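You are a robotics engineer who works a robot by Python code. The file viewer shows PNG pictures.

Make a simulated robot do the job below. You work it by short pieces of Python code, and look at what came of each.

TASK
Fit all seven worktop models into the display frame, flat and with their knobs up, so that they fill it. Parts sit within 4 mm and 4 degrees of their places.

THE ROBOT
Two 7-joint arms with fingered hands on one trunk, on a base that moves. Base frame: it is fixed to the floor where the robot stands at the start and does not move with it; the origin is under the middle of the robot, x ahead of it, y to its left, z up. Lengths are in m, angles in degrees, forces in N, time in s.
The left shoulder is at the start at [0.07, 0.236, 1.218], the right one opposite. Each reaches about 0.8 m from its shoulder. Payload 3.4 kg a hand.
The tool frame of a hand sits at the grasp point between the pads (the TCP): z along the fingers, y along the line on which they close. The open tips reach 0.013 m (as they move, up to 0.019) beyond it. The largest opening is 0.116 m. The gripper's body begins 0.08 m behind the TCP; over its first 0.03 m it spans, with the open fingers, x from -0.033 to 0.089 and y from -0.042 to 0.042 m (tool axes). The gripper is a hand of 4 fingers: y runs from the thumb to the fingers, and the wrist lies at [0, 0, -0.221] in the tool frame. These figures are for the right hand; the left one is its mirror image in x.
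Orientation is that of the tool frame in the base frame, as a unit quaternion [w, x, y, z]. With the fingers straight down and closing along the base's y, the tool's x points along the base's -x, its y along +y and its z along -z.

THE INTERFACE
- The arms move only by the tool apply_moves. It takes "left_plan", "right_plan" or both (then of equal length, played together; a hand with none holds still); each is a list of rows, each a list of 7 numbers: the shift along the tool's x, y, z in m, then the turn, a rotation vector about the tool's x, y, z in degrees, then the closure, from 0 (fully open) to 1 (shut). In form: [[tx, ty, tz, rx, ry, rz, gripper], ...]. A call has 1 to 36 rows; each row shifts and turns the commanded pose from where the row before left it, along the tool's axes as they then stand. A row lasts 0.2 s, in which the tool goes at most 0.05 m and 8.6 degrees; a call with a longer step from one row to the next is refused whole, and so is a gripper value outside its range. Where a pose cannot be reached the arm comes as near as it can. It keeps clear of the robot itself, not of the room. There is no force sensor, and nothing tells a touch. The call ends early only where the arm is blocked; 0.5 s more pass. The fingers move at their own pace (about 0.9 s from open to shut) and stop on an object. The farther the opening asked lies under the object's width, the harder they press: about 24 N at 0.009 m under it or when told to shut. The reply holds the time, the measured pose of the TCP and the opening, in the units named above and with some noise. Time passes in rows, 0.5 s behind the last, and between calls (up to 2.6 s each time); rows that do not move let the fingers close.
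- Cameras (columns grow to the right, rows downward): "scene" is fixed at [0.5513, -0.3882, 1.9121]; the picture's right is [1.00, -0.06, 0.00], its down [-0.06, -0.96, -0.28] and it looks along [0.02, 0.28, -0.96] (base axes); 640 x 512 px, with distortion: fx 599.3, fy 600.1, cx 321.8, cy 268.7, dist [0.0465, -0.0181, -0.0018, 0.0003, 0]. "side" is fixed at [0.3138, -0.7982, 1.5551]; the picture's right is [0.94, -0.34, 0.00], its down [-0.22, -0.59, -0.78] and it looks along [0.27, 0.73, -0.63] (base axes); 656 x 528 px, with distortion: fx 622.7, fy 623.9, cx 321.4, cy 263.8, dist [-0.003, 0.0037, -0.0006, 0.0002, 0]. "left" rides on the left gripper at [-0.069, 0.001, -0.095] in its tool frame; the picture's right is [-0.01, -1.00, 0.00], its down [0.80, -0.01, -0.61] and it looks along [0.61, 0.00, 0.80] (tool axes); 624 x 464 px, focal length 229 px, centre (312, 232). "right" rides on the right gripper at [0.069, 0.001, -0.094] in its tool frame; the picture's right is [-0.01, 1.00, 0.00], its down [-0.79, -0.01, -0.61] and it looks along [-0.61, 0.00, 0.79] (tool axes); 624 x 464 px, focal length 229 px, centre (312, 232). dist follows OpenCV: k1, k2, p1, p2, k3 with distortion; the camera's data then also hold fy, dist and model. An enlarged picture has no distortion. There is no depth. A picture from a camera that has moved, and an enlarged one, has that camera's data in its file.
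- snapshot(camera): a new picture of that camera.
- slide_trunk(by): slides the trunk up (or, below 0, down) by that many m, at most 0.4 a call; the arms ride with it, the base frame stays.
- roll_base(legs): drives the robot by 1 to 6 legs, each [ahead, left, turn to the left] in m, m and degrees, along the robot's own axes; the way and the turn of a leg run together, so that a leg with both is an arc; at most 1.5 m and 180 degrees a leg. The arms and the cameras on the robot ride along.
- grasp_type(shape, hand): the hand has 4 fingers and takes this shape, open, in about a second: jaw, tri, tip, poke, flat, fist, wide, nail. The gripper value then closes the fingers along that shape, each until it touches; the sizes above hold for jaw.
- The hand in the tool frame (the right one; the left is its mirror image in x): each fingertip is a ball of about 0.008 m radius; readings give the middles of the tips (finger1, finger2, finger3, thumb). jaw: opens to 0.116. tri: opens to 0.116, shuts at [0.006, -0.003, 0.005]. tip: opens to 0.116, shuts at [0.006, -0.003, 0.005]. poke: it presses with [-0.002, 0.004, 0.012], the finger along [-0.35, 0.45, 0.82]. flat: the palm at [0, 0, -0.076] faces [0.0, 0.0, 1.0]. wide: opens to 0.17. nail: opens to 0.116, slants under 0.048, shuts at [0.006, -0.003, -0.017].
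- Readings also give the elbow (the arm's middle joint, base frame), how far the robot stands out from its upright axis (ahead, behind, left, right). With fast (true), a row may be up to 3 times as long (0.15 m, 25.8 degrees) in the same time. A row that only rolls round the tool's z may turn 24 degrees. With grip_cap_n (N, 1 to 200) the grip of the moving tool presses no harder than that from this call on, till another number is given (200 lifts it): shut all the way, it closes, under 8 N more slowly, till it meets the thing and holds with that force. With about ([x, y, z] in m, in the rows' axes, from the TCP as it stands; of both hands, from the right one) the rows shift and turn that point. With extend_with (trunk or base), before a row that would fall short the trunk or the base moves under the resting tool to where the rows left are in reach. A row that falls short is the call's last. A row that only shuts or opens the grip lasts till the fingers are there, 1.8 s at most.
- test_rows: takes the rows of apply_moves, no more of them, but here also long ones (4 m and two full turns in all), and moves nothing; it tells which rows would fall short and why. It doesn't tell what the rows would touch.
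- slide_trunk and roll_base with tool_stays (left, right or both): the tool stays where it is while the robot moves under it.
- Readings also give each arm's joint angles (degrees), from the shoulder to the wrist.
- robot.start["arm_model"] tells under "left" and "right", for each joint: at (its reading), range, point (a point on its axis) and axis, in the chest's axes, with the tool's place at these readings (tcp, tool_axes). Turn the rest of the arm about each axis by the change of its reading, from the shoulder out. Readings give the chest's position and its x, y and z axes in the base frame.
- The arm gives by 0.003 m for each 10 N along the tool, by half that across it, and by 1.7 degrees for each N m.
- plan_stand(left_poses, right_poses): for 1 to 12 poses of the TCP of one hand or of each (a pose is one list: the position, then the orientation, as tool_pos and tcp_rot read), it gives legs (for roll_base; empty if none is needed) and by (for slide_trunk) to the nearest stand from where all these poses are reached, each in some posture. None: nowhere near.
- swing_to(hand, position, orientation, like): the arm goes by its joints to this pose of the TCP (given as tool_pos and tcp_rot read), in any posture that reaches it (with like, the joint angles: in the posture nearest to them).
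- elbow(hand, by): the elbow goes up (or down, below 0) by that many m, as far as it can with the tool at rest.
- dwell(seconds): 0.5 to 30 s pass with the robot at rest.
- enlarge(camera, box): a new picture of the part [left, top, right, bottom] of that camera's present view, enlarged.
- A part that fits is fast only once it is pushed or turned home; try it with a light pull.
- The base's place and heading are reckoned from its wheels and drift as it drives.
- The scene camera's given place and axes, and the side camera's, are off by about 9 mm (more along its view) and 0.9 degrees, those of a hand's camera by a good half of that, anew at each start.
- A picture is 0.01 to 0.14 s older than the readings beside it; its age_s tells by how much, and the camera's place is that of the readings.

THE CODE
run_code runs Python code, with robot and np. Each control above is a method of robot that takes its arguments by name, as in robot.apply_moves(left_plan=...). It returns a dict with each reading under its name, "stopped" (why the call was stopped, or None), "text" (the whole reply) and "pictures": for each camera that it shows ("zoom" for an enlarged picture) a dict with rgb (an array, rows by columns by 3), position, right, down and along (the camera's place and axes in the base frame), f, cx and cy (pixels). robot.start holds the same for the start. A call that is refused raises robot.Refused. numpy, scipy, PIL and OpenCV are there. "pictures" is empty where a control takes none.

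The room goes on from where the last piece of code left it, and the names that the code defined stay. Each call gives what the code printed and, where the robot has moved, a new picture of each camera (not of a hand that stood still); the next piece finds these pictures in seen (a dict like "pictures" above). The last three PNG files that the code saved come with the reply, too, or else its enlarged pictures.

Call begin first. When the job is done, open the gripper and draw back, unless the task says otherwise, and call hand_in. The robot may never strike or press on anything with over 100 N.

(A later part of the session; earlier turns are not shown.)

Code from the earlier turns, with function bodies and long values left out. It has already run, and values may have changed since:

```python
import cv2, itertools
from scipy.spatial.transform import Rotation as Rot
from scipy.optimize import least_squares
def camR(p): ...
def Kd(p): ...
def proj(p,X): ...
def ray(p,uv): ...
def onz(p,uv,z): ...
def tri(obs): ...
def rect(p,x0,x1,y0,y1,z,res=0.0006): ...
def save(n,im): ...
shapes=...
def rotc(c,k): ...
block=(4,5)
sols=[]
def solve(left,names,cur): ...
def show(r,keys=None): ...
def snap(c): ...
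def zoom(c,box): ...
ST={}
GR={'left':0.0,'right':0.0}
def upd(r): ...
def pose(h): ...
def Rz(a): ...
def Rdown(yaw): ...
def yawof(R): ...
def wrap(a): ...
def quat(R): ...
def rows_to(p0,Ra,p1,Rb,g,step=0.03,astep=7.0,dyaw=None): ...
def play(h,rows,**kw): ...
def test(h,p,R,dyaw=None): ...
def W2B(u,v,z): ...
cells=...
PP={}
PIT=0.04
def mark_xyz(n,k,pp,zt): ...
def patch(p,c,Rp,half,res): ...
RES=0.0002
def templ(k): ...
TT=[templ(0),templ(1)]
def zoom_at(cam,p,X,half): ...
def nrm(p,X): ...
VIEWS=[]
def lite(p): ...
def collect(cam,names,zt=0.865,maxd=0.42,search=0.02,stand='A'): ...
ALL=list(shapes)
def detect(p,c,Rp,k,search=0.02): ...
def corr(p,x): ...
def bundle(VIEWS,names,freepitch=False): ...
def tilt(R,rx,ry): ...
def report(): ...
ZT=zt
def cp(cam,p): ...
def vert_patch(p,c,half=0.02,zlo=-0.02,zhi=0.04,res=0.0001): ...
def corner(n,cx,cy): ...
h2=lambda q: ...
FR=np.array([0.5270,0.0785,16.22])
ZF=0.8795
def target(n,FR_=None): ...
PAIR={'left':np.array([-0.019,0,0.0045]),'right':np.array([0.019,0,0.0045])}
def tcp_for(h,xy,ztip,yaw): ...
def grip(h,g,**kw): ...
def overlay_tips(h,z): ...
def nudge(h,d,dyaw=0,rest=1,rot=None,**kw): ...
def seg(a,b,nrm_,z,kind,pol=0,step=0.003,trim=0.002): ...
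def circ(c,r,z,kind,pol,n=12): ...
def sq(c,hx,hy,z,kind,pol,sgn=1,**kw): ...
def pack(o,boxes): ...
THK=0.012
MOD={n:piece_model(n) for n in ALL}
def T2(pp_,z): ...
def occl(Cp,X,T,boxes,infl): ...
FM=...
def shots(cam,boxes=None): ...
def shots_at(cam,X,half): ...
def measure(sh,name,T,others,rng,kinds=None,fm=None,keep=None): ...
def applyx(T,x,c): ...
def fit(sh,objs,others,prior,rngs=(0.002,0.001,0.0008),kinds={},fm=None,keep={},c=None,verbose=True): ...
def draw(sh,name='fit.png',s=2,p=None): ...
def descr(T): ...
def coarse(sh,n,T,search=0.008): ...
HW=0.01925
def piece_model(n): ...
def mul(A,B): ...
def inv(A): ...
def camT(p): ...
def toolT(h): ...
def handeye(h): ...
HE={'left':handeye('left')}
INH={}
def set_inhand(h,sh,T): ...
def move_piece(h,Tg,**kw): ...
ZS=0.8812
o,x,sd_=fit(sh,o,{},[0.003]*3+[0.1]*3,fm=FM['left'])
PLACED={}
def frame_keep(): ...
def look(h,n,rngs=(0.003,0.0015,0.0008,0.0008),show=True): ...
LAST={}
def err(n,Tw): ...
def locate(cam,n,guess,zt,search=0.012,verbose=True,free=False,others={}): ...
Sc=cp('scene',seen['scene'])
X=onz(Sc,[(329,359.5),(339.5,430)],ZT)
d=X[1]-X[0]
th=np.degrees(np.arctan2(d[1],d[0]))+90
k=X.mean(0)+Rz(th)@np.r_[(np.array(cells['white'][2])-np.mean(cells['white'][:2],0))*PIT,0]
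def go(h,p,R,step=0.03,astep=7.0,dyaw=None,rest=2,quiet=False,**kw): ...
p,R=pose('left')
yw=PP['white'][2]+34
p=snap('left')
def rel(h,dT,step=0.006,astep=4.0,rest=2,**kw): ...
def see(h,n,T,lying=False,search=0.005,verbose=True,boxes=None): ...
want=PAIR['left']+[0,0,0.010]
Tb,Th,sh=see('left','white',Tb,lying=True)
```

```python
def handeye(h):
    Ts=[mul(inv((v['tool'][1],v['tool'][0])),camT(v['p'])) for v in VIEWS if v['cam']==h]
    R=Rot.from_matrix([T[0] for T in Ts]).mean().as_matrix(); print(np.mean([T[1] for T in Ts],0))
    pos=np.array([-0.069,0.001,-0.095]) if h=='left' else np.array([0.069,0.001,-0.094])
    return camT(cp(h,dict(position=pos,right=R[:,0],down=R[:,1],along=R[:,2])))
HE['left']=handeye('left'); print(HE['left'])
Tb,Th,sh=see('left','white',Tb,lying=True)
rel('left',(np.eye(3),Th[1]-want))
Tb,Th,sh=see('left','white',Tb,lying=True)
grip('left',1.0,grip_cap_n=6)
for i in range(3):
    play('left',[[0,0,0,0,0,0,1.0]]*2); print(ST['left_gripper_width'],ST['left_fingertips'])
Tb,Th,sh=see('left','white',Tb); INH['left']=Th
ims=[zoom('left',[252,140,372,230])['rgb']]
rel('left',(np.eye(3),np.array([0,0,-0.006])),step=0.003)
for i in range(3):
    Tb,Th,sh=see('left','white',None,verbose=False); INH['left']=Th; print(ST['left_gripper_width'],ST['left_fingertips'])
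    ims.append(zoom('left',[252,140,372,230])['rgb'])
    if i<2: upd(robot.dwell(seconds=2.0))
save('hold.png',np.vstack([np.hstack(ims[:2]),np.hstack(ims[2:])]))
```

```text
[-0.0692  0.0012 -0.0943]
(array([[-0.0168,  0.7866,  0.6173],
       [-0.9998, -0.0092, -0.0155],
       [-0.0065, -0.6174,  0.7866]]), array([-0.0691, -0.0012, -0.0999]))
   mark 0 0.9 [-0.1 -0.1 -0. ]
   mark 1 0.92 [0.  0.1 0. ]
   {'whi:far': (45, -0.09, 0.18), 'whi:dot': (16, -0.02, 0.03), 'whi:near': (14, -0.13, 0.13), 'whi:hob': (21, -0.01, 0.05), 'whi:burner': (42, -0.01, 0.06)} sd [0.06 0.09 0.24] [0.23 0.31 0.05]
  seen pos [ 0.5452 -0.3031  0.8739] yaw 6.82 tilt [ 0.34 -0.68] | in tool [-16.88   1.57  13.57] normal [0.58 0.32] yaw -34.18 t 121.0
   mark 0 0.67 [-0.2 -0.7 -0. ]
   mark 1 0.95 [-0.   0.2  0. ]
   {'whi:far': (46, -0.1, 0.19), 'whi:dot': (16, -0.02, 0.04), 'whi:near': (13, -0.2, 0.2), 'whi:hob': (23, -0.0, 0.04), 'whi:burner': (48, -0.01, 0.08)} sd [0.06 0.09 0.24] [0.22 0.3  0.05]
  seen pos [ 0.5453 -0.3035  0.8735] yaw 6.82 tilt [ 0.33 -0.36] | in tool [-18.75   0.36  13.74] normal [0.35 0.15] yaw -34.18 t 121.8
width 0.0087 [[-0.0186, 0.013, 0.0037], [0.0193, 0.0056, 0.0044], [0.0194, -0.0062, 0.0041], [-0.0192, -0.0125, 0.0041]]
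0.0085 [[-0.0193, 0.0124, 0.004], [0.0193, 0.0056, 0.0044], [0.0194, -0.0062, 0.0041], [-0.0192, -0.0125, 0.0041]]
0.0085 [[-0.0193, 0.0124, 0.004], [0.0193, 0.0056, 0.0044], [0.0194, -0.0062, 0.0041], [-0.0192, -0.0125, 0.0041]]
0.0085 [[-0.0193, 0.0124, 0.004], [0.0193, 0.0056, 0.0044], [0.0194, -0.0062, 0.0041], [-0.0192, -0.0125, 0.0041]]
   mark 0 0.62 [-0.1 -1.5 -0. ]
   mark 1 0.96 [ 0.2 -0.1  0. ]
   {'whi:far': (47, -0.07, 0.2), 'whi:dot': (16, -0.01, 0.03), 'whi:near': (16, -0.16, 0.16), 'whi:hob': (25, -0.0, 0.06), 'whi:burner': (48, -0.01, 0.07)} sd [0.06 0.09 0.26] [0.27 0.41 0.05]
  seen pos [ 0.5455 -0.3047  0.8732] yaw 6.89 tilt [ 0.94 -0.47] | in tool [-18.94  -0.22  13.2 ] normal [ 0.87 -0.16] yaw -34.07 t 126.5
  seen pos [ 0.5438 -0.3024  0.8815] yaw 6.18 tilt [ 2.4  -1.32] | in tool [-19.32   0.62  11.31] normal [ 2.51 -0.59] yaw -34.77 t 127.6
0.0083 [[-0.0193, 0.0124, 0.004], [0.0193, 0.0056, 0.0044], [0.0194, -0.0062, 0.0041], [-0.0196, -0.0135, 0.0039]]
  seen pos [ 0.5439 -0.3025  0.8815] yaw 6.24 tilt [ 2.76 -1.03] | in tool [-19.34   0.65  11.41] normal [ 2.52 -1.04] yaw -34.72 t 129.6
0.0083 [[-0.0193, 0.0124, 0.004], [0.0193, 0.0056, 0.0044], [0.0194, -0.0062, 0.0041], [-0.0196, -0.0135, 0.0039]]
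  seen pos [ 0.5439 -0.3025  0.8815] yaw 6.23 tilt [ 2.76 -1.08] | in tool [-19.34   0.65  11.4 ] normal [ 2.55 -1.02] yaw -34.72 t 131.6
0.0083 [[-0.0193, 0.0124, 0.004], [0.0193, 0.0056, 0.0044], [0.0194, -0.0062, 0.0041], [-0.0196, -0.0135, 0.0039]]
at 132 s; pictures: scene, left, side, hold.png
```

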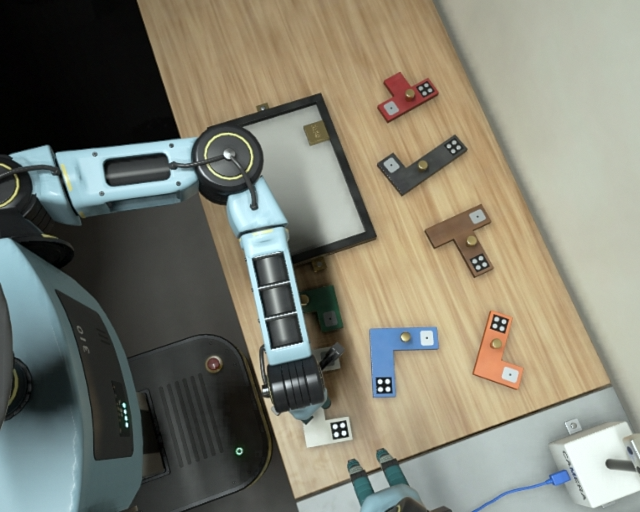

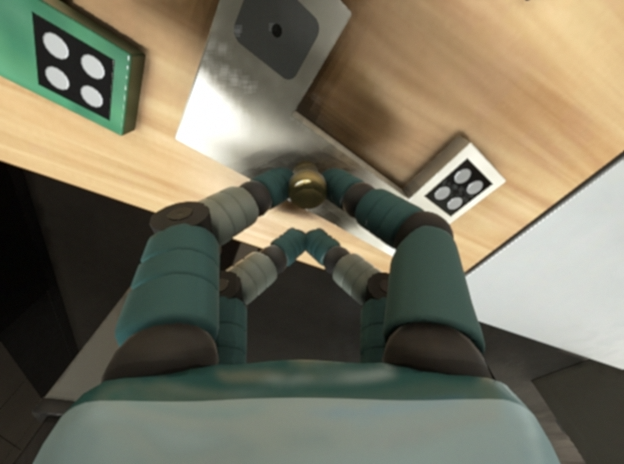

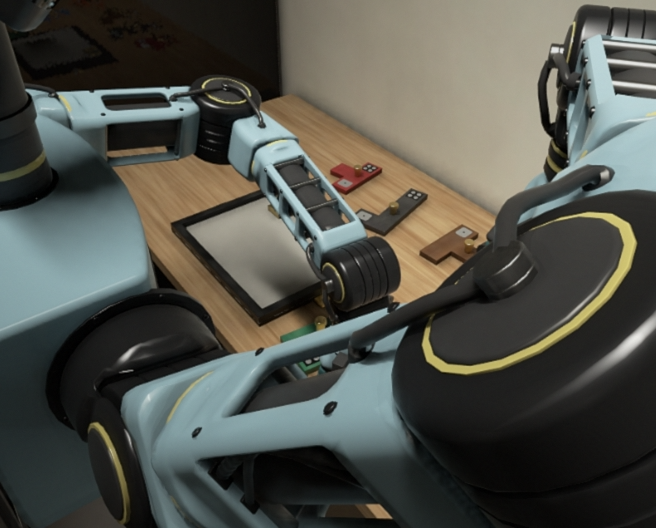

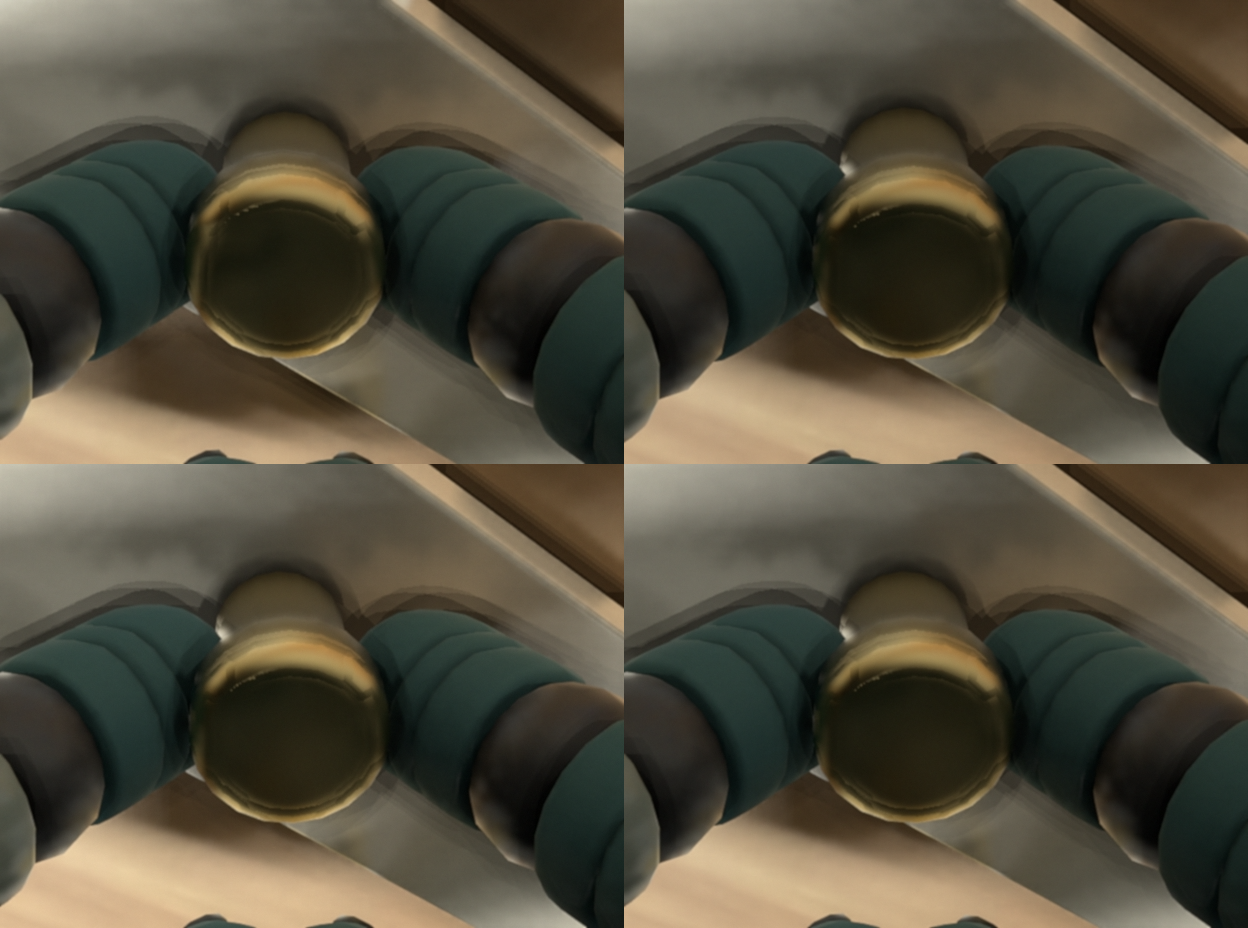

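```python
def shift(h,d,rot=(0,0,0),about=None,**kw):
    """move in base axes; turn about the point 'about' (tool frame)"""
    p,R=pose(h); dR=R.T@Rot.from_rotvec(np.radians(rot)).as_matrix()@R
    a_=np.zeros(3) if about is None else about
    return rel(h,(dR,R.T@np.array(d,float)+a_-dR@a_),**kw)
def level(h,Tb):
    n_=Tb[0][:,2]; rv=np.degrees(np.cross(n_,[0,0,1.])); return shift(h,[0,0,0],rv,about=INH[h][1],astep=1.0)
level('left',Tb)
Tb,Th,sh=see('left','white',None,verbose=False); INH['left']=Th
for d,st in (([0.03,0,0],0.01),([0,-0.03,0],0.01),([0,0.03,0],0.015)):
    shift('left',Rz(16)@np.array(d),step=st)
    Tb,Th,sh=see('left','white',None,verbose=False); INH['left']=Th; print(ST['left_gripper_width'],ST['left_fingertips'])
    if ST['left_gripper_width']<0.005: break
save('l.png',zoom('left',[252,140,372,230])['rgb'])
```

```text
seen pos [ 0.5444 -0.3012  0.8832] yaw 6.31 tilt [-0.79  0.71] | in tool [-19.34   1.04  10.66] normal [ 1.53 -0.98] yaw -34.77 t 132.7
  seen pos [ 0.5729 -0.2937  0.884 ] yaw 5.93 tilt [-0.31 -0.39] | in tool [-19.32   1.14  10.45] normal [ 2.61 -0.58] yaw -35.1 t 133.9
0.008 [[-0.0193, 0.0124, 0.004], [0.0193, 0.0056, 0.0044], [0.0194, -0.0062, 0.0041], [-0.0181, -0.0135, 0.0041]]
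  seen pos [ 0.5804 -0.3227  0.8827] yaw 7.01 tilt [-0.16 -0.98] | in tool [-19.56   1.01  10.31] normal [ 3.23 -0.22] yaw -34.07 t 135.1
0.008 [[-0.0193, 0.0124, 0.004], [0.0193, 0.0056, 0.0044], [0.0194, -0.0062, 0.0041], [-0.0193, -0.0137, 0.0042]]
  seen pos [ 0.574  -0.2936  0.883 ] yaw 6.28 tilt [-1.05  0.08] | in tool [-19.45   1.28  10.05] normal [ 1.84 -0.39] yaw -34.84 t 136.8
0.008 [[-0.0193, 0.0124, 0.004], [0.0193, 0.0056, 0.0044], [0.0194, -0.0062, 0.0041], [-0.0179, -0.0143, 0.0031]]
at 137 s; pictures: scene, left, side, l.png
```

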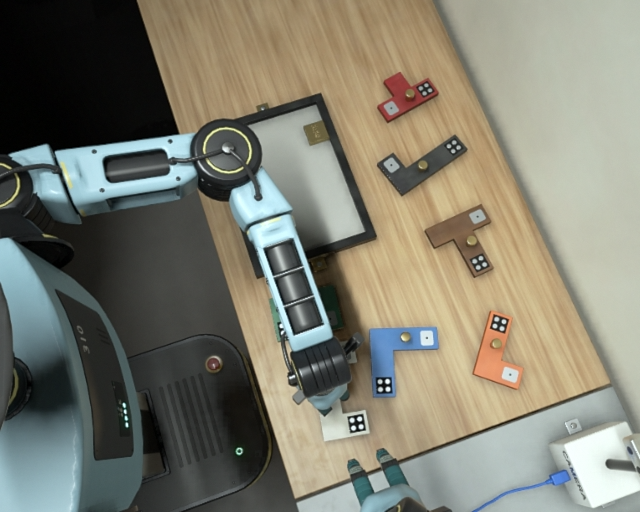

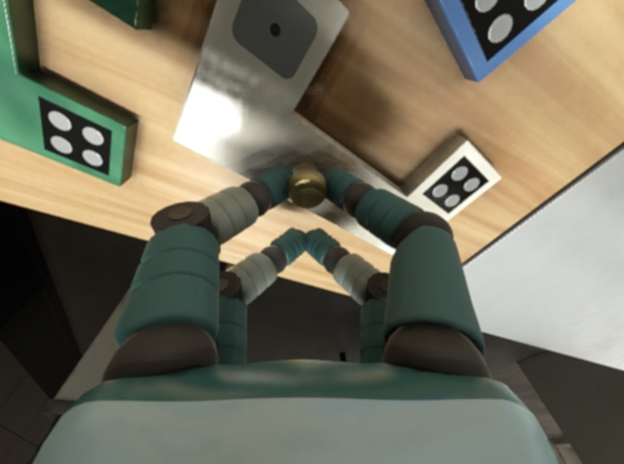

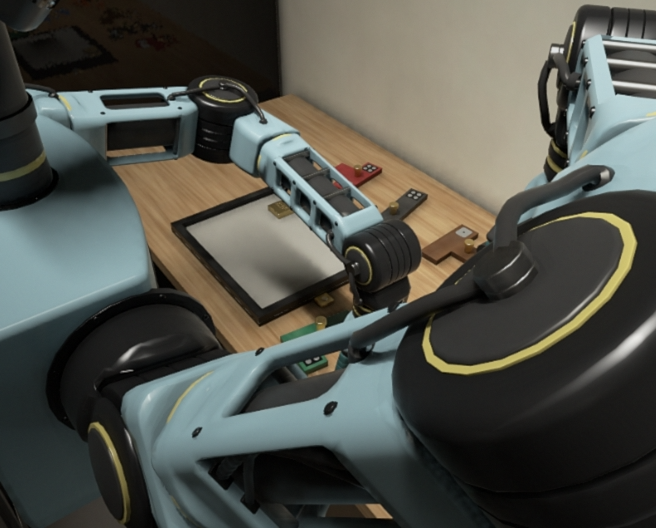

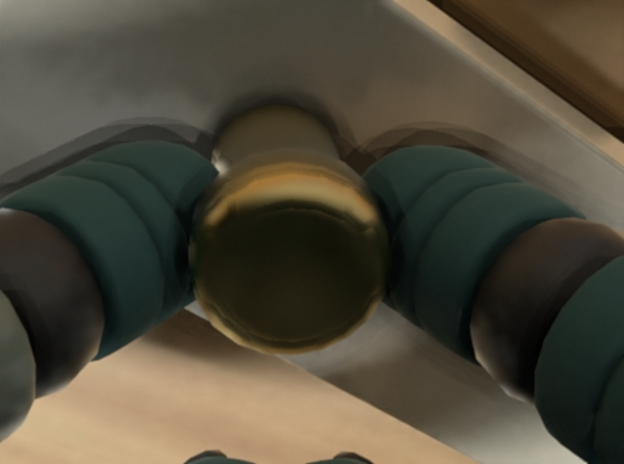

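```python
def smooth_rows(Ta,Tb_,g,vmax=0.012,amax=3.0,dyaw=None,about=np.zeros(3)):
    Ra,Rb=Ta[0],Tb_[0]; p0=Ta[1]+Ra@about; p1=Tb_[1]+Rb@about
    if dyaw is None: dyaw=wrap(yawof(Rb)-yawof(Ra))
    rv=Rot.from_matrix(Ra.T@Rz(-dyaw)@Rb).as_rotvec(); ang=abs(dyaw)+np.degrees(np.linalg.norm(rv))
    need=max(np.linalg.norm(p1-p0)/vmax,ang/amax); n=int(np.ceil(need))+(3 if need>1.5 else 1)
    w=np.minimum(1,np.minimum(np.arange(1,n+1),np.arange(n,0,-1))/4); ts=np.cumsum(w)/w.sum()
    rows=[];Tp=Ta
    for t in ts:
        Rn=Rz(dyaw*t)@Ra@Rot.from_rotvec(rv*t).as_matrix(); Tn=(Rn,p0+(p1-p0)*t-Rn@about); d=mul(inv(Tp),Tn); Tp=Tn
        rows.append([float(x) for x in(*d[1],*np.degrees(Rot.from_matrix(d[0]).as_rotvec()),g)])
    return rows
def glide(h,Tfrom,Tto,vmax=0.012,amax=3.0,dyaw=None,rest=2):
    """carry the held part from pose Tfrom to Tto"""
    Ta=mul(Tfrom,inv(INH[h])); Tb_=mul(Tto,inv(INH[h]))
    n=int(np.ceil(max(np.linalg.norm(Tto[1]-Tfrom[1])/vmax,abs(dyaw or 0)/amax)))
    rows=smooth_rows(Ta,Tb_,GR[h],vmax,amax,dyaw,INH[h][1])
    if len(rows)+rest>36: print('  (long move,',len(rows),'rows)')
    r=play(h,rows+[[0,0,0,0,0,0,GR[h]]]*rest); print('  moved; width',ST[h+'_gripper_width'],'tcp',ST[h+'_tool_pos']); return r
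def yaw2(T): return np.degrees(np.arctan2(T[0][1,0],T[0][0,0]))
Tup=T2([Tb[1][0],Tb[1][1],yaw2(Tb)],0.917)
glide('left',Tb,Tup,vmax=0.008)
Tb,Th,sh=see('left','white',None,verbose=False); INH['left']=Th
if ST['left_gripper_width']>0.005:
    glide('left',Tb,T2([0.535,-0.03,16.2],0.917))
    Tb,Th,sh=see('left','white',None,verbose=False); INH['left']=Th
```

```text
moved; width 0.008 tcp [0.5598, -0.3047, 0.9278]
  seen pos [ 0.5738 -0.2926  0.917 ] yaw 5.60 tilt [-0.53  0.77] | in tool [-19.45   1.53   9.59] normal [ 0.72 -0.58] yaw -34.96 t 138.9
  moved; width 0.008 tcp [0.5223, -0.0462, 0.9268]
  seen pos [ 0.5322 -0.0296  0.9169] yaw 16.40 tilt [-0.43 -0.1 ] | in tool [-19.54   2.13   9.85] normal [ 1.01 -0.21] yaw -34.86 t 145.2
at 145 s; pictures: scene, left, side, 411_zoom.png, 412_zoom.png, 413_zoom.png
```

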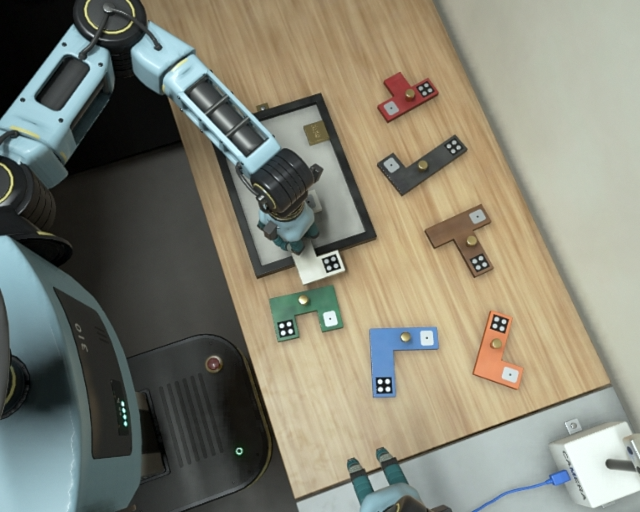

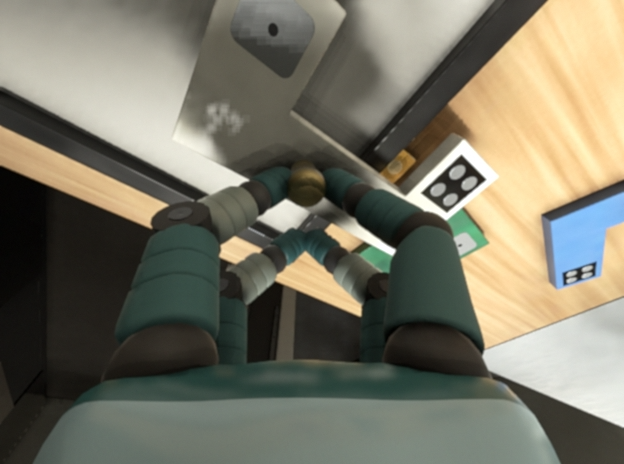

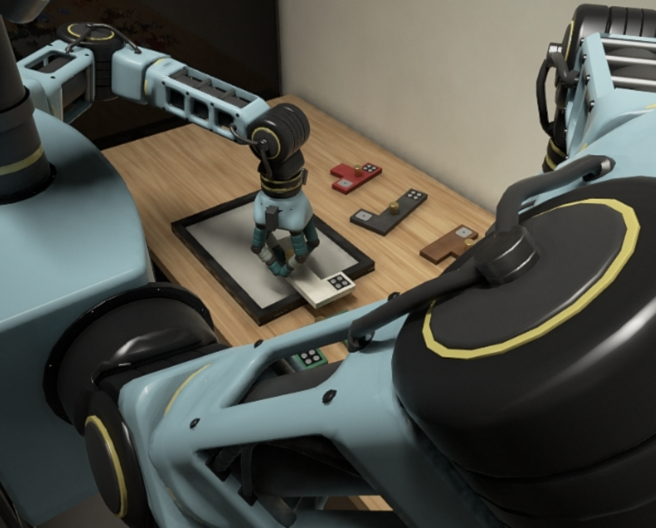

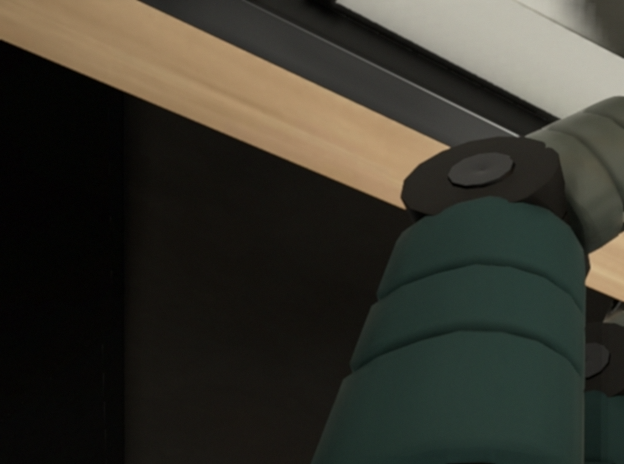

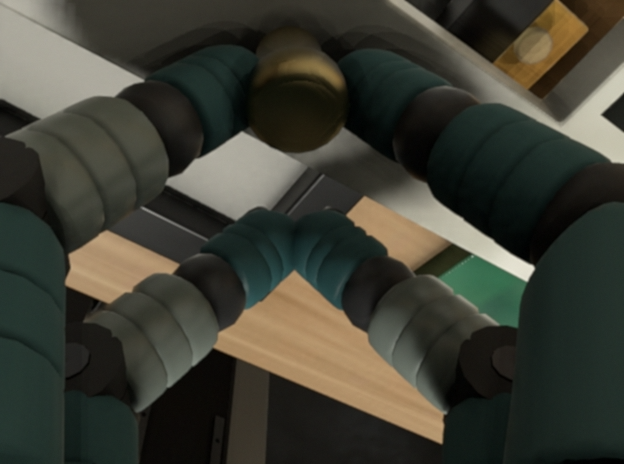

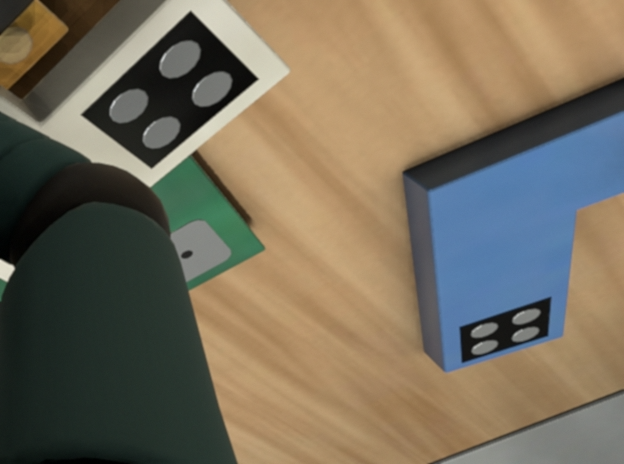

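```python
glide('left',Tb,T2(target('white'),ZS+0.018))
def scene_check(n,Tw,cam='scene'):
    ctr=Tw[0]@np.r_[(np.mean(shapes[n],0)-cells[n][2])*PIT,0]+Tw[1]
    full=cp(cam,snap(cam)); sh=dict(cam=cam,full=full,zs=[cp(cam,zoom_at(cam,full,ctr,0.09))])
    z=sh['zs'][0]; out=[]
    for k in(0,1):
        X=Tw[0]@np.r_[(np.array(cells[n][k])-np.array(cells[n][2]))*PIT,0]+Tw[1]
        Y,sc,_=detect(z,X,Tw[0],k,0.005)
        if sc>0.7: print(f'  {cam}: mark {k} score {sc:.2f} minus hand-camera estimate (u,v) mm',np.round((Rz(-FR[2])@(Y-X))[:2]*1e3,2))
    save(cam+'.png',z['rgb'])
assert ST['left_gripper_width']>0.005
Tw=look('left','white'); scene_check('white',Tw); scene_check('white',Tw,'side')
```

```text
moved; width 0.0083 tcp [0.4164, 0.1167, 0.9104]
   {'whi:far': (29, 0.24, 0.33), 'whi:dot': (16, -0.01, 0.02), 'whi:near': (17, -0.08, 0.3), 'whi:hob': (8, 0.03, 0.03), 'whi:burner': (9, 0.12, 0.18)} sd [0.08 0.13 0.39] [0.67 0.7  0.08]
  slip in hand mm [0.05 0.14 0.08] deg [-0.32  1.66 -0.27]
   {'fra:far': (42, -0.0, 0.01)} sd [1.02 0.44 0.97] [0.3  0.28 0.4 ]
  world shift mm [-0.47 -0.97  0.22] deg [-0.01 -0.02  0.  ]
  white: off (u,v,z) mm [ 0.08  0.05 16.52] rot deg [-0.26  1.75 -0.13]
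  scene: mark 0 score 0.93 minus hand-camera estimate (u,v) mm [-0.57 -0.17]
  scene: mark 1 score 0.98 minus hand-camera estimate (u,v) mm [-0.06 -4.47]
at 150 s; pictures: scene, left, side, fit.png, scene.png, side.png
```

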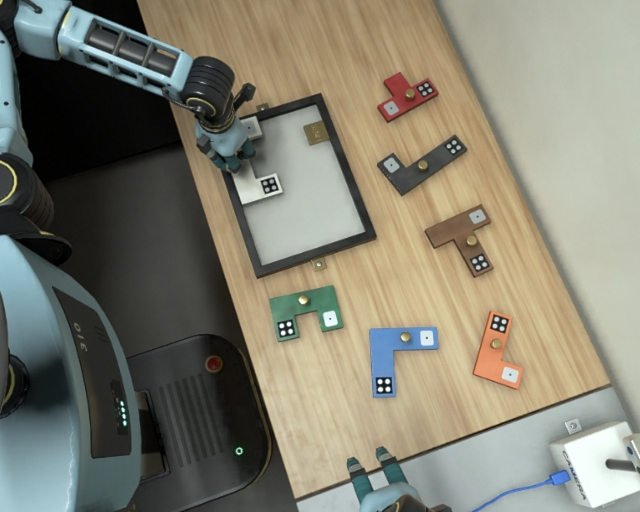

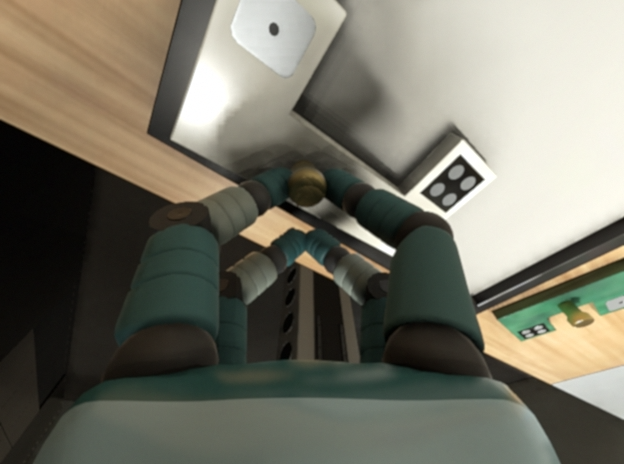

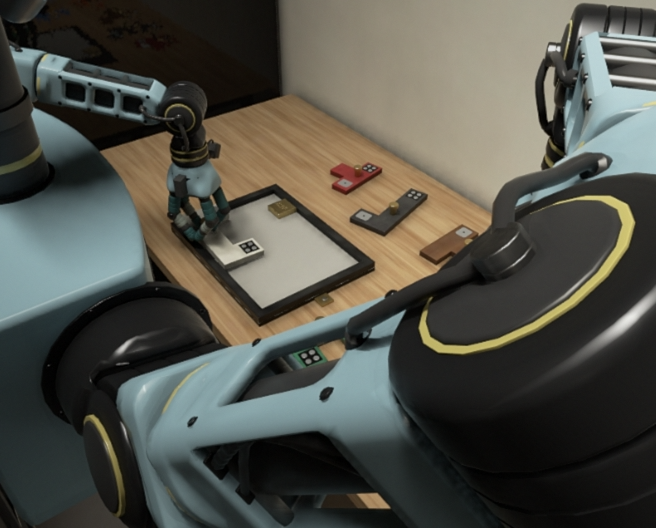

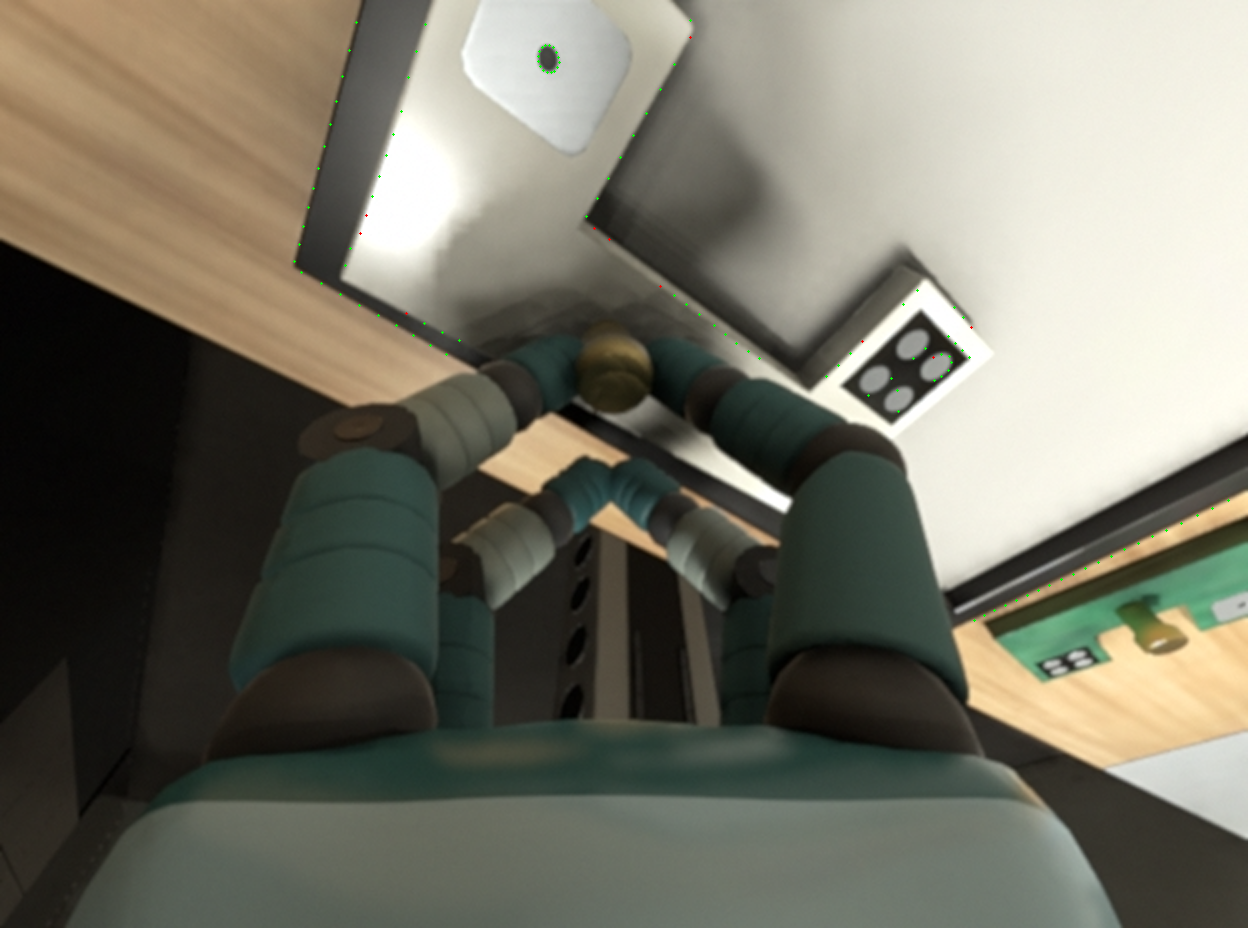

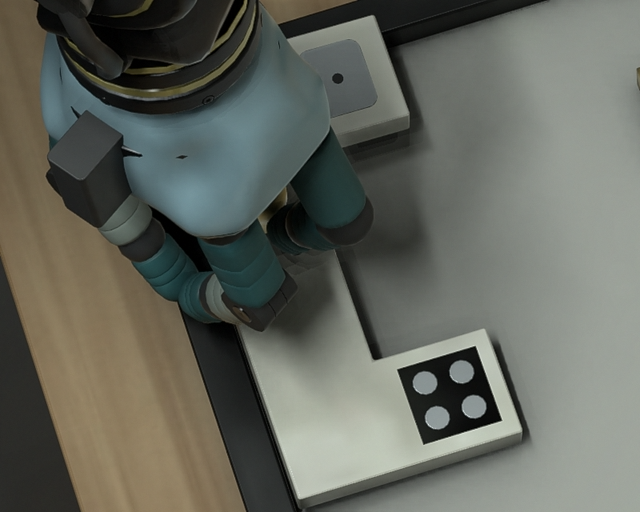

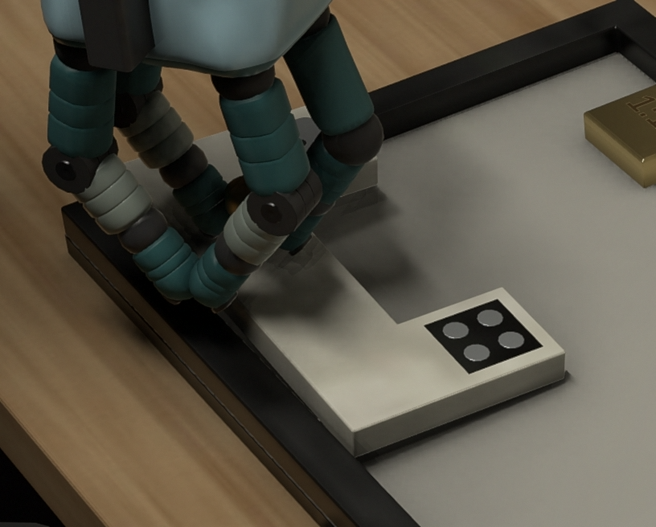

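```python
def coarse(sh,n,T,search=0.012,verbose=False):
    R,t=T; got=[]
    for k in(0,1):
        m=np.r_[(np.array(cells[n][k])-np.array(cells[n][2]))*PIT,0]; X=R@m+t; best=(None,0)
        for z in sh['zs']:
            uv=proj(z,X)[0]
            if not(0<uv[0]<z['rgb'].shape[1] and 0<uv[1]<z['rgb'].shape[0]): continue
            Y,sc,_=detect(z,X,R,k,search if k==1 else min(search,0.008))
            if sc>best[1]: best=(Y,sc)
        if best[1]>0.6: got.append((X,best[0]))
        if verbose or best[1]<=0.6: print('   mark',k,round(best[1],2),None if best[0] is None else np.round((best[0]-X)*1e3,1))
    if not got: return T
    def res(x):
        T1=applyx(T,x,t); o=[]
        for X,Y in got:
            P=T1[0]@(R.T@(X-t))+T1[1]; o+=list((nrm(sh['full'],P)-nrm(sh['full'],Y))*0.13/0.0001)
        return np.r_[o,x[:3]/0.001,x[3:5]/0.06,x[5]/0.02]
    return applyx(T,least_squares(res,np.zeros(6)).x,t)
def look(h,n,rngs=(0.003,0.0015,0.0008,0.0008),show=True,sh=None):
    sh=shots(h) if sh is None else sh; sh['pts']=[]; Tc=camT(sh['full'])
    Tp=mul(Tc,mul(inv(HE[h]),INH[h]))
    Tp=coarse(sh,n,Tp,0.014)
    o,x,_=fit(sh,{n:Tp},{},[0.003]*3+[0.1]*3,fm=FM[h]); Tp=o[n]
    old=INH[h]; set_inhand(h,sh,Tp); dT=mul(inv(old),INH[h])
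    print('  in tool',np.round(INH[h][1]*1e3,2),'slip mm',np.round(dT[1]*1e3,2),'deg',np.round(np.degrees(Rot.from_matrix(dT[0]).as_rotvec()),2))
    W_={'frame':T2(FR,ZF),**{m:T2(PLACED[m],ZS) for m in PLACED}}
    o,x,_=fit(sh,W_,{n:Tp},[0.002,0.002,0.001,0.002,0.002,0.004],rngs=rngs,kinds={m:['dot','burner','hob'] for m in PLACED},fm=FM[h],keep={'frame':frame_keep()},c=Tp[1].copy())
    print('  world shift mm',np.round(x[:3]*1e3,2),'deg',np.round(np.degrees(x[3:]),2))
    Tw=mul(mul(W_['frame'],inv(o['frame'])),Tp)
    if show: draw(sh)
    LAST.update(Tw=Tw,sh=sh,x=x); err(n,Tw); return Tw
def scene_check(n,Tw,cam='scene',show=True):
    ctr=Tw[0]@np.r_[(np.mean(shapes[n],0)-cells[n][2])*PIT,0]+Tw[1]
    full=cp(cam,snap(cam)); z=cp(cam,zoom_at(cam,full,ctr,0.09))
    for k in(0,1):
        X=Tw[0]@np.r_[(np.array(cells[n][k])-np.array(cells[n][2]))*PIT,0]+Tw[1]
        Y,sc,_=detect(z,X,Tw[0],k,0.012 if k else 0.006)
        if sc>0.7: print(f'  {cam}: mark {k} score {sc:.2f} minus hand-camera estimate (u,v) mm',np.round((Rz(-FR[2])@(Y-X))[:2]*1e3,2))
    if show: save(cam+'.png',z['rgb'])
Tw=look('left','white',sh=LAST['sh']); scene_check('white',Tw,show=False); scene_check('white',Tw,'side',show=False)
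print(ST['left_fingertips'])
```

```text
mark 0 0.37 [-0.5 -1.2  0. ]
   mark 1 0.28 [ -0.7 -10.8   0.2]
   {'whi:far': (31, 0.25, 0.34), 'whi:dot': (16, -0.01, 0.02), 'whi:near': (17, -0.09, 0.28), 'whi:hob': (8, 0.02, 0.04), 'whi:burner': (9, 0.12, 0.2)} sd [0.08 0.13 0.37] [0.67 0.69 0.07]
  in tool [-19.65   2.21   9.67] slip mm [-0.   -0.01  0.1 ] deg [ 0.07  0.04 -0.01]
   {'fra:far': (42, -0.0, 0.01)} sd [0.79 0.34 0.72] [0.21 0.21 0.33]
  world shift mm [-0.43 -0.98  0.25] deg [-0.01 -0.01  0.  ]
  white: off (u,v,z) mm [ 0.05  0.06 16.59] rot deg [-0.21  1.78 -0.14]
  scene: mark 0 score 0.93 minus hand-camera estimate (u,v) mm [-0.54 -0.22]
  scene: mark 1 score 0.98 minus hand-camera estimate (u,v) mm [-0.01 -4.45]
[[-0.019, 0.0125, 0.0038], [0.0193, 0.0056, 0.0044], [0.0194, -0.0062, 0.0041], [-0.0185, -0.0137, 0.0045]]
at 150 s; pictures: fit.png
```

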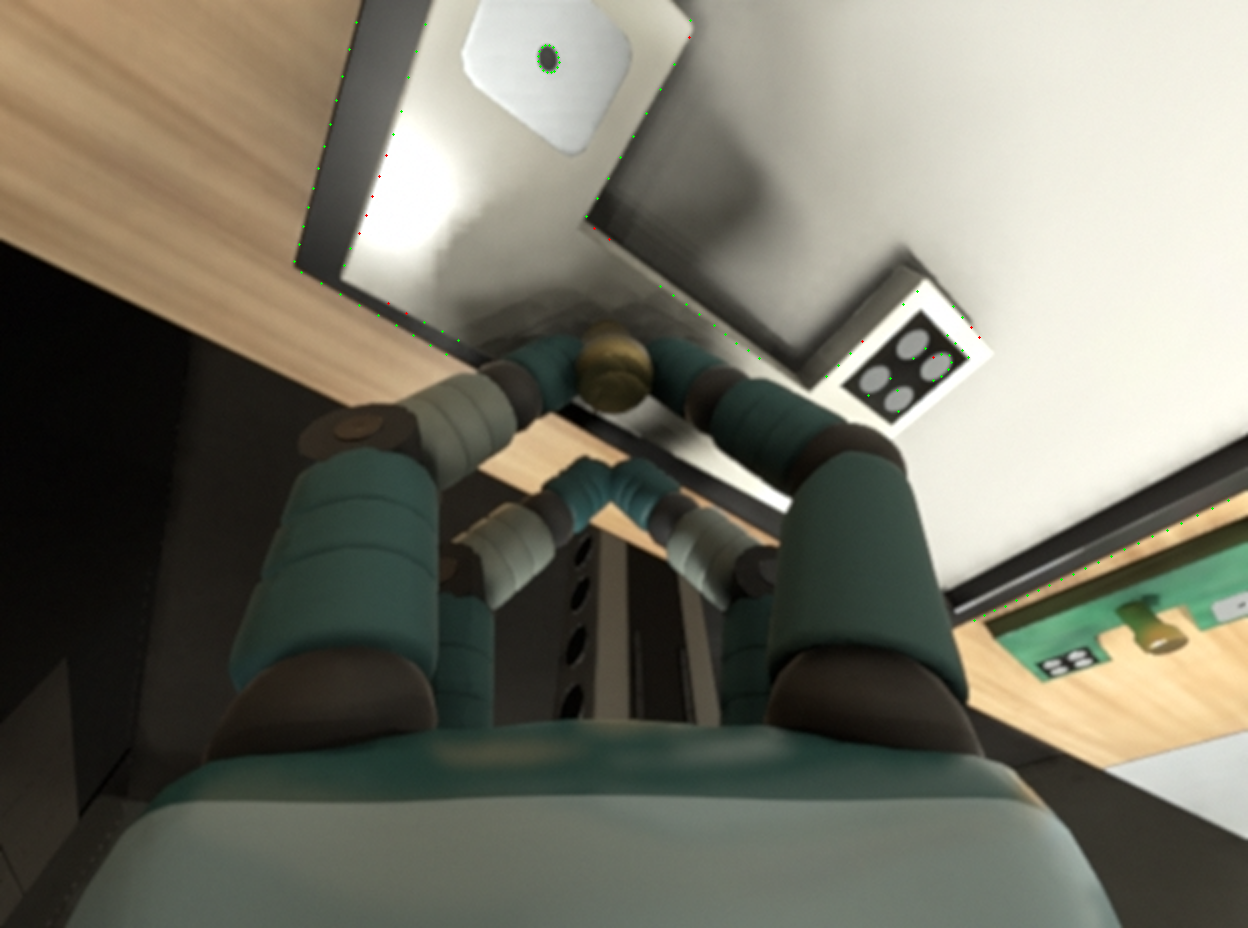

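```python
def detect(p,c,Rp,k,search=0.02):
    T=TT[k]; n=T.shape[0]//2
    im=patch(p,c,Rp,search+n*RES,RES); g=im.astype(np.float32).mean(2)
    valid=(patch(dict(p,rgb=np.full(p['rgb'].shape[:2],255,np.uint8)),c,Rp,search+n*RES,RES)>200).astype(np.float32)
    g=cv2.GaussianBlur(g,(0,0),0.8)+np.random.RandomState(0).randn(*g.shape).astype(np.float32)*0.7
    if k==0: 
        lg=np.log(np.maximum(g,0)+8); g=lg-cv2.GaussianBlur(lg,(0,0),14); g=g*100
    m=cv2.matchTemplate(g,T,cv2.TM_CCOEFF_NORMED); m[~np.isfinite(m)]=0
    vv=cv2.matchTemplate(valid,np.ones_like(T),cv2.TM_CCORR)/T.size; m[vv<0.95]=0
    m=cv2.GaussianBlur(m,(0,0),0.5)
    j,i=np.unravel_index(np.argmax(m),m.shape); sc=m[j,i]
    if not(0<i<m.shape[1]-1 and 0<j<m.shape[0]-1): return None,0,im
    di=0.5*(m[j,i-1]-m[j,i+1])/(m[j,i-1]-2*sc+m[j,i+1]-1e-9); dj=0.5*(m[j-1,i]-m[j+1,i])/(m[j-1,i]-2*sc+m[j+1,i]-1e-9)
    h=(m.shape[0]-1)/2
    return c+(i+di-h)*RES*Rp[:,0]+(j+dj-h)*RES*Rp[:,1],float(sc),im
def coarse(sh,n,T,search=0.012,verbose=False):
    R,t=T; got=[]
    for k in(0,1):
        m=np.r_[(np.array(cells[n][k])-np.array(cells[n][2]))*PIT,0]; X=R@m+t; best=(None,0)
        for z in sh['zs']+[sh['full']]:
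            uv=proj(z,X)[0]
            if not(0<uv[0]<z['rgb'].shape[1] and 0<uv[1]<z['rgb'].shape[0]): continue
            Y,sc,_=detect(z,X,R,k,search if k==1 else min(search,0.008))
            if sc>best[1]: best=(Y,sc)
        if best[1]>0.6: got.append((X,best[0]))
        if verbose or best[1]<=0.6: print('   mark',k,round(best[1],2),None if best[0] is None else np.round((best[0]-X)*1e3,1))
    if not got: return T
    def res(x):
        T1=applyx(T,x,t); o=[]
        for X,Y in got:
            P=T1[0]@(R.T@(X-t))+T1[1]; o+=list((nrm(sh['full'],P)-nrm(sh['full'],Y))*0.13/0.0001)
        return np.r_[o,x[:3]/0.001,x[3:5]/0.06,x[5]/0.02]
    return applyx(T,least_squares(res,np.zeros(6)).x,t)
Tw=look('left','white',sh=LAST['sh']); scene_check('white',Tw,show=False); scene_check('white',Tw,'side',show=False)
```

```text
mark 0 0.43 [-0.3 -0.6  0. ]
   mark 1 0.29 [-1.9 11.4 -0.1]
   {'whi:far': (31, 0.25, 0.34), 'whi:dot': (16, -0.01, 0.02), 'whi:near': (16, -0.1, 0.26), 'whi:hob': (8, 0.02, 0.04), 'whi:burner': (9, 0.11, 0.2)} sd [0.08 0.13 0.37] [0.67 0.7  0.07]
  in tool [-19.65   2.21   9.65] slip mm [-0.    0.    0.03] deg [-0.02  0.07  0.  ]
   {'fra:far': (42, -0.0, 0.01)} sd [0.79 0.34 0.72] [0.21 0.21 0.33]
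  world shift mm [-0.43 -0.98  0.25] deg [-0.01 -0.01  0.  ]
  white: off (u,v,z) mm [ 0.05  0.06 16.61] rot deg [-0.22  1.85 -0.14]
  scene: mark 0 score 0.93 minus hand-camera estimate (u,v) mm [-0.53 -0.19]
  scene: mark 1 score 0.98 minus hand-camera estimate (u,v) mm [-0.02 -4.46]
at 150 s; pictures: fit.png
```

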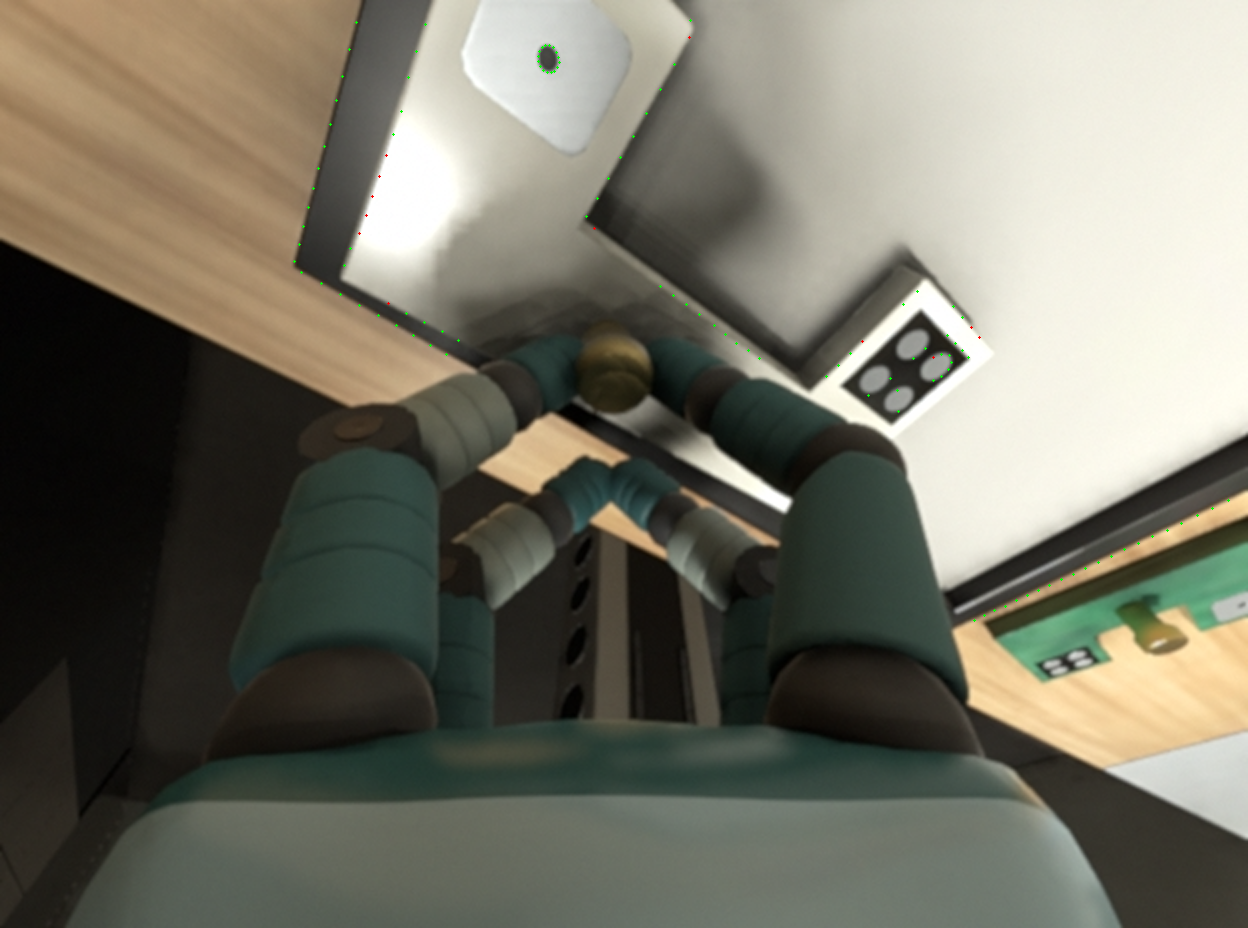

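```python
sh=LAST['sh']; Tp=mul(camT(sh['full']),mul(inv(HE['left']),INH['left']))
ims=[]
for k in(0,1):
    X=Tp[0]@np.r_[(np.array(cells['white'][k])-np.array(cells['white'][2]))*PIT,0]+Tp[1]
    print(proj(sh['full'],X),[np.round(proj(z,X)[0]) for z in sh['zs']])
    ims.append(np.hstack([patch(z,X,Tp[0],0.035,RES) for z in (sh['full'],sh['zs'][1 if k==0 else 5],sh['zs'][2])]))
save('dbg.png',np.vstack(ims))
Sc=cp('scene',snap('scene')); Sd=cp('side',snap('side'))
print(tri([(Sc,(268,184.5)),(Sd,(249,247)),(sh['full'],(452.5,186))]), X)
```

```text
[[273.7786  29.2226]] [array([730.,  78.]), array([210.,  78.]), array([-310.,   78.]), array([ 730., -322.]), array([ 210., -322.]), array([-310., -322.])]
[[461.8643 199.013 ]] [array([1232.,  531.]), array([712., 531.]), array([192., 531.]), array([1232.,  131.]), array([712., 131.]), array([192., 131.])]
(array([0.4882, 0.0684, 0.8856]), [np.float64(0.0021366157954523088), np.float64(0.0016483566016285772), np.float64(0.0007221183186503247)]) [0.488  0.0663 0.8971]
at 150 s; pictures: dbg.png
```

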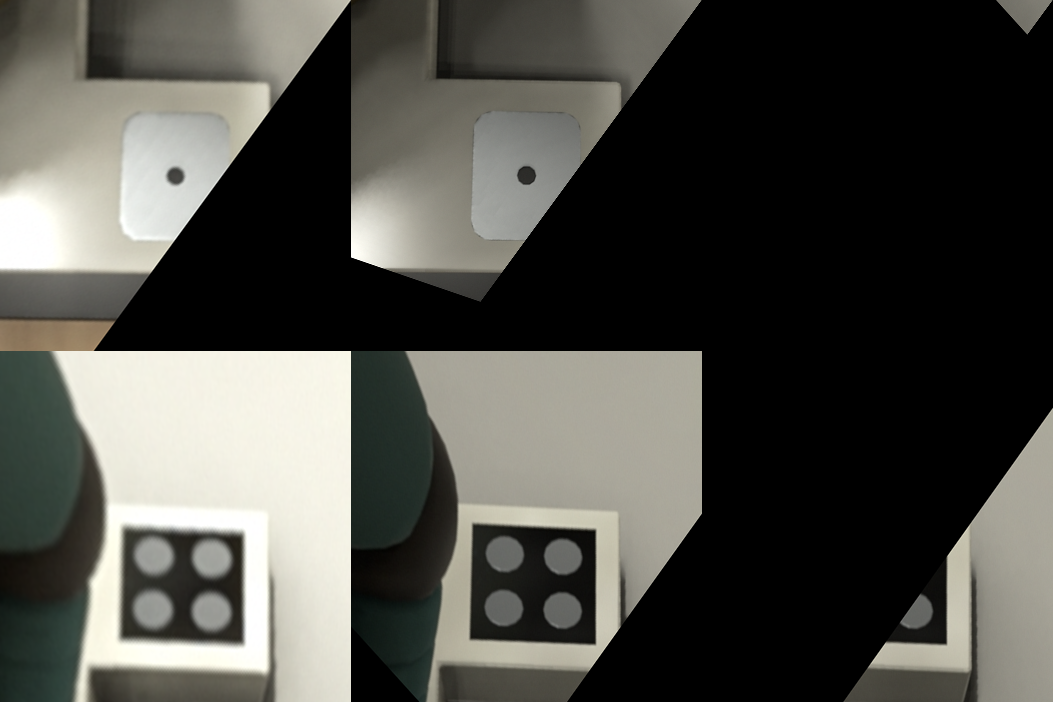

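```python
_coarse=coarse
def coarse(sh,n,T,search=0.006,verbose=False,wide=True):
    if wide:
        m=np.r_[(np.array(cells[n][1])-np.array(cells[n][2]))*PIT,0]; best=(0,T)
        ax=np.cross(T[0]@m,[0,0,1.]); ax/=np.linalg.norm(ax)
        for a_ in (0,-3,3,-6,6,-9,9,-12):
            T1=applyx(T,np.r_[0,0,0,ax*np.radians(a_)],T[1]+[0,0,0.008]); X=T1[0]@m+T1[1]
            sc=detect(sh['full'],X,T1[0],1,0.006)[1]
            if sc>best[0]+0.02: best=(sc,T1)
            if best[0]>0.9: break
        if best[0]>0.6: T=best[1]
    return _coarse(sh,n,T,min(search,0.007),verbose)
Tw=look('left','white',sh=LAST['sh']); scene_check('white',Tw,show=False); scene_check('white',Tw,'side',show=False)
print(np.degrees(INH['left'][0][:2,2]))
```

```text
mark 0 0.4 [ 0.4 -1.6 -0.1]
   {'whi:far': (46, -0.04, 0.18), 'whi:dot': (16, -0.02, 0.03), 'whi:near': (25, -0.28, 0.28), 'whi:burner': (48, -0.03, 0.1), 'whi:hob': (26, 0.03, 0.05)} sd [0.07 0.08 0.27] [0.31 0.39 0.06]
  in tool [-19.86   1.66  13.42] slip mm [ 0.56 -0.36 -3.76] deg [5.3  1.6  0.81]
   {'fra:far': (42, -0.0, 0.01)} sd [0.78 0.33 0.72] [0.21 0.21 0.33]
  world shift mm [-0.43 -0.98  0.25] deg [-0.01 -0.01  0.  ]
  white: off (u,v,z) mm [ 0.48 -0.31 12.83] rot deg [5.09 3.44 0.59]
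  scene: mark 0 score 0.93 minus hand-camera estimate (u,v) mm [-0.46  0.34]
  scene: mark 1 score 0.98 minus hand-camera estimate (u,v) mm [-0.42  0.36]
  side: mark 1 score 0.97 minus hand-camera estimate (u,v) mm [0.2  0.69]
[ 1.1046 -6.2505]
at 150 s; pictures: fit.png
```

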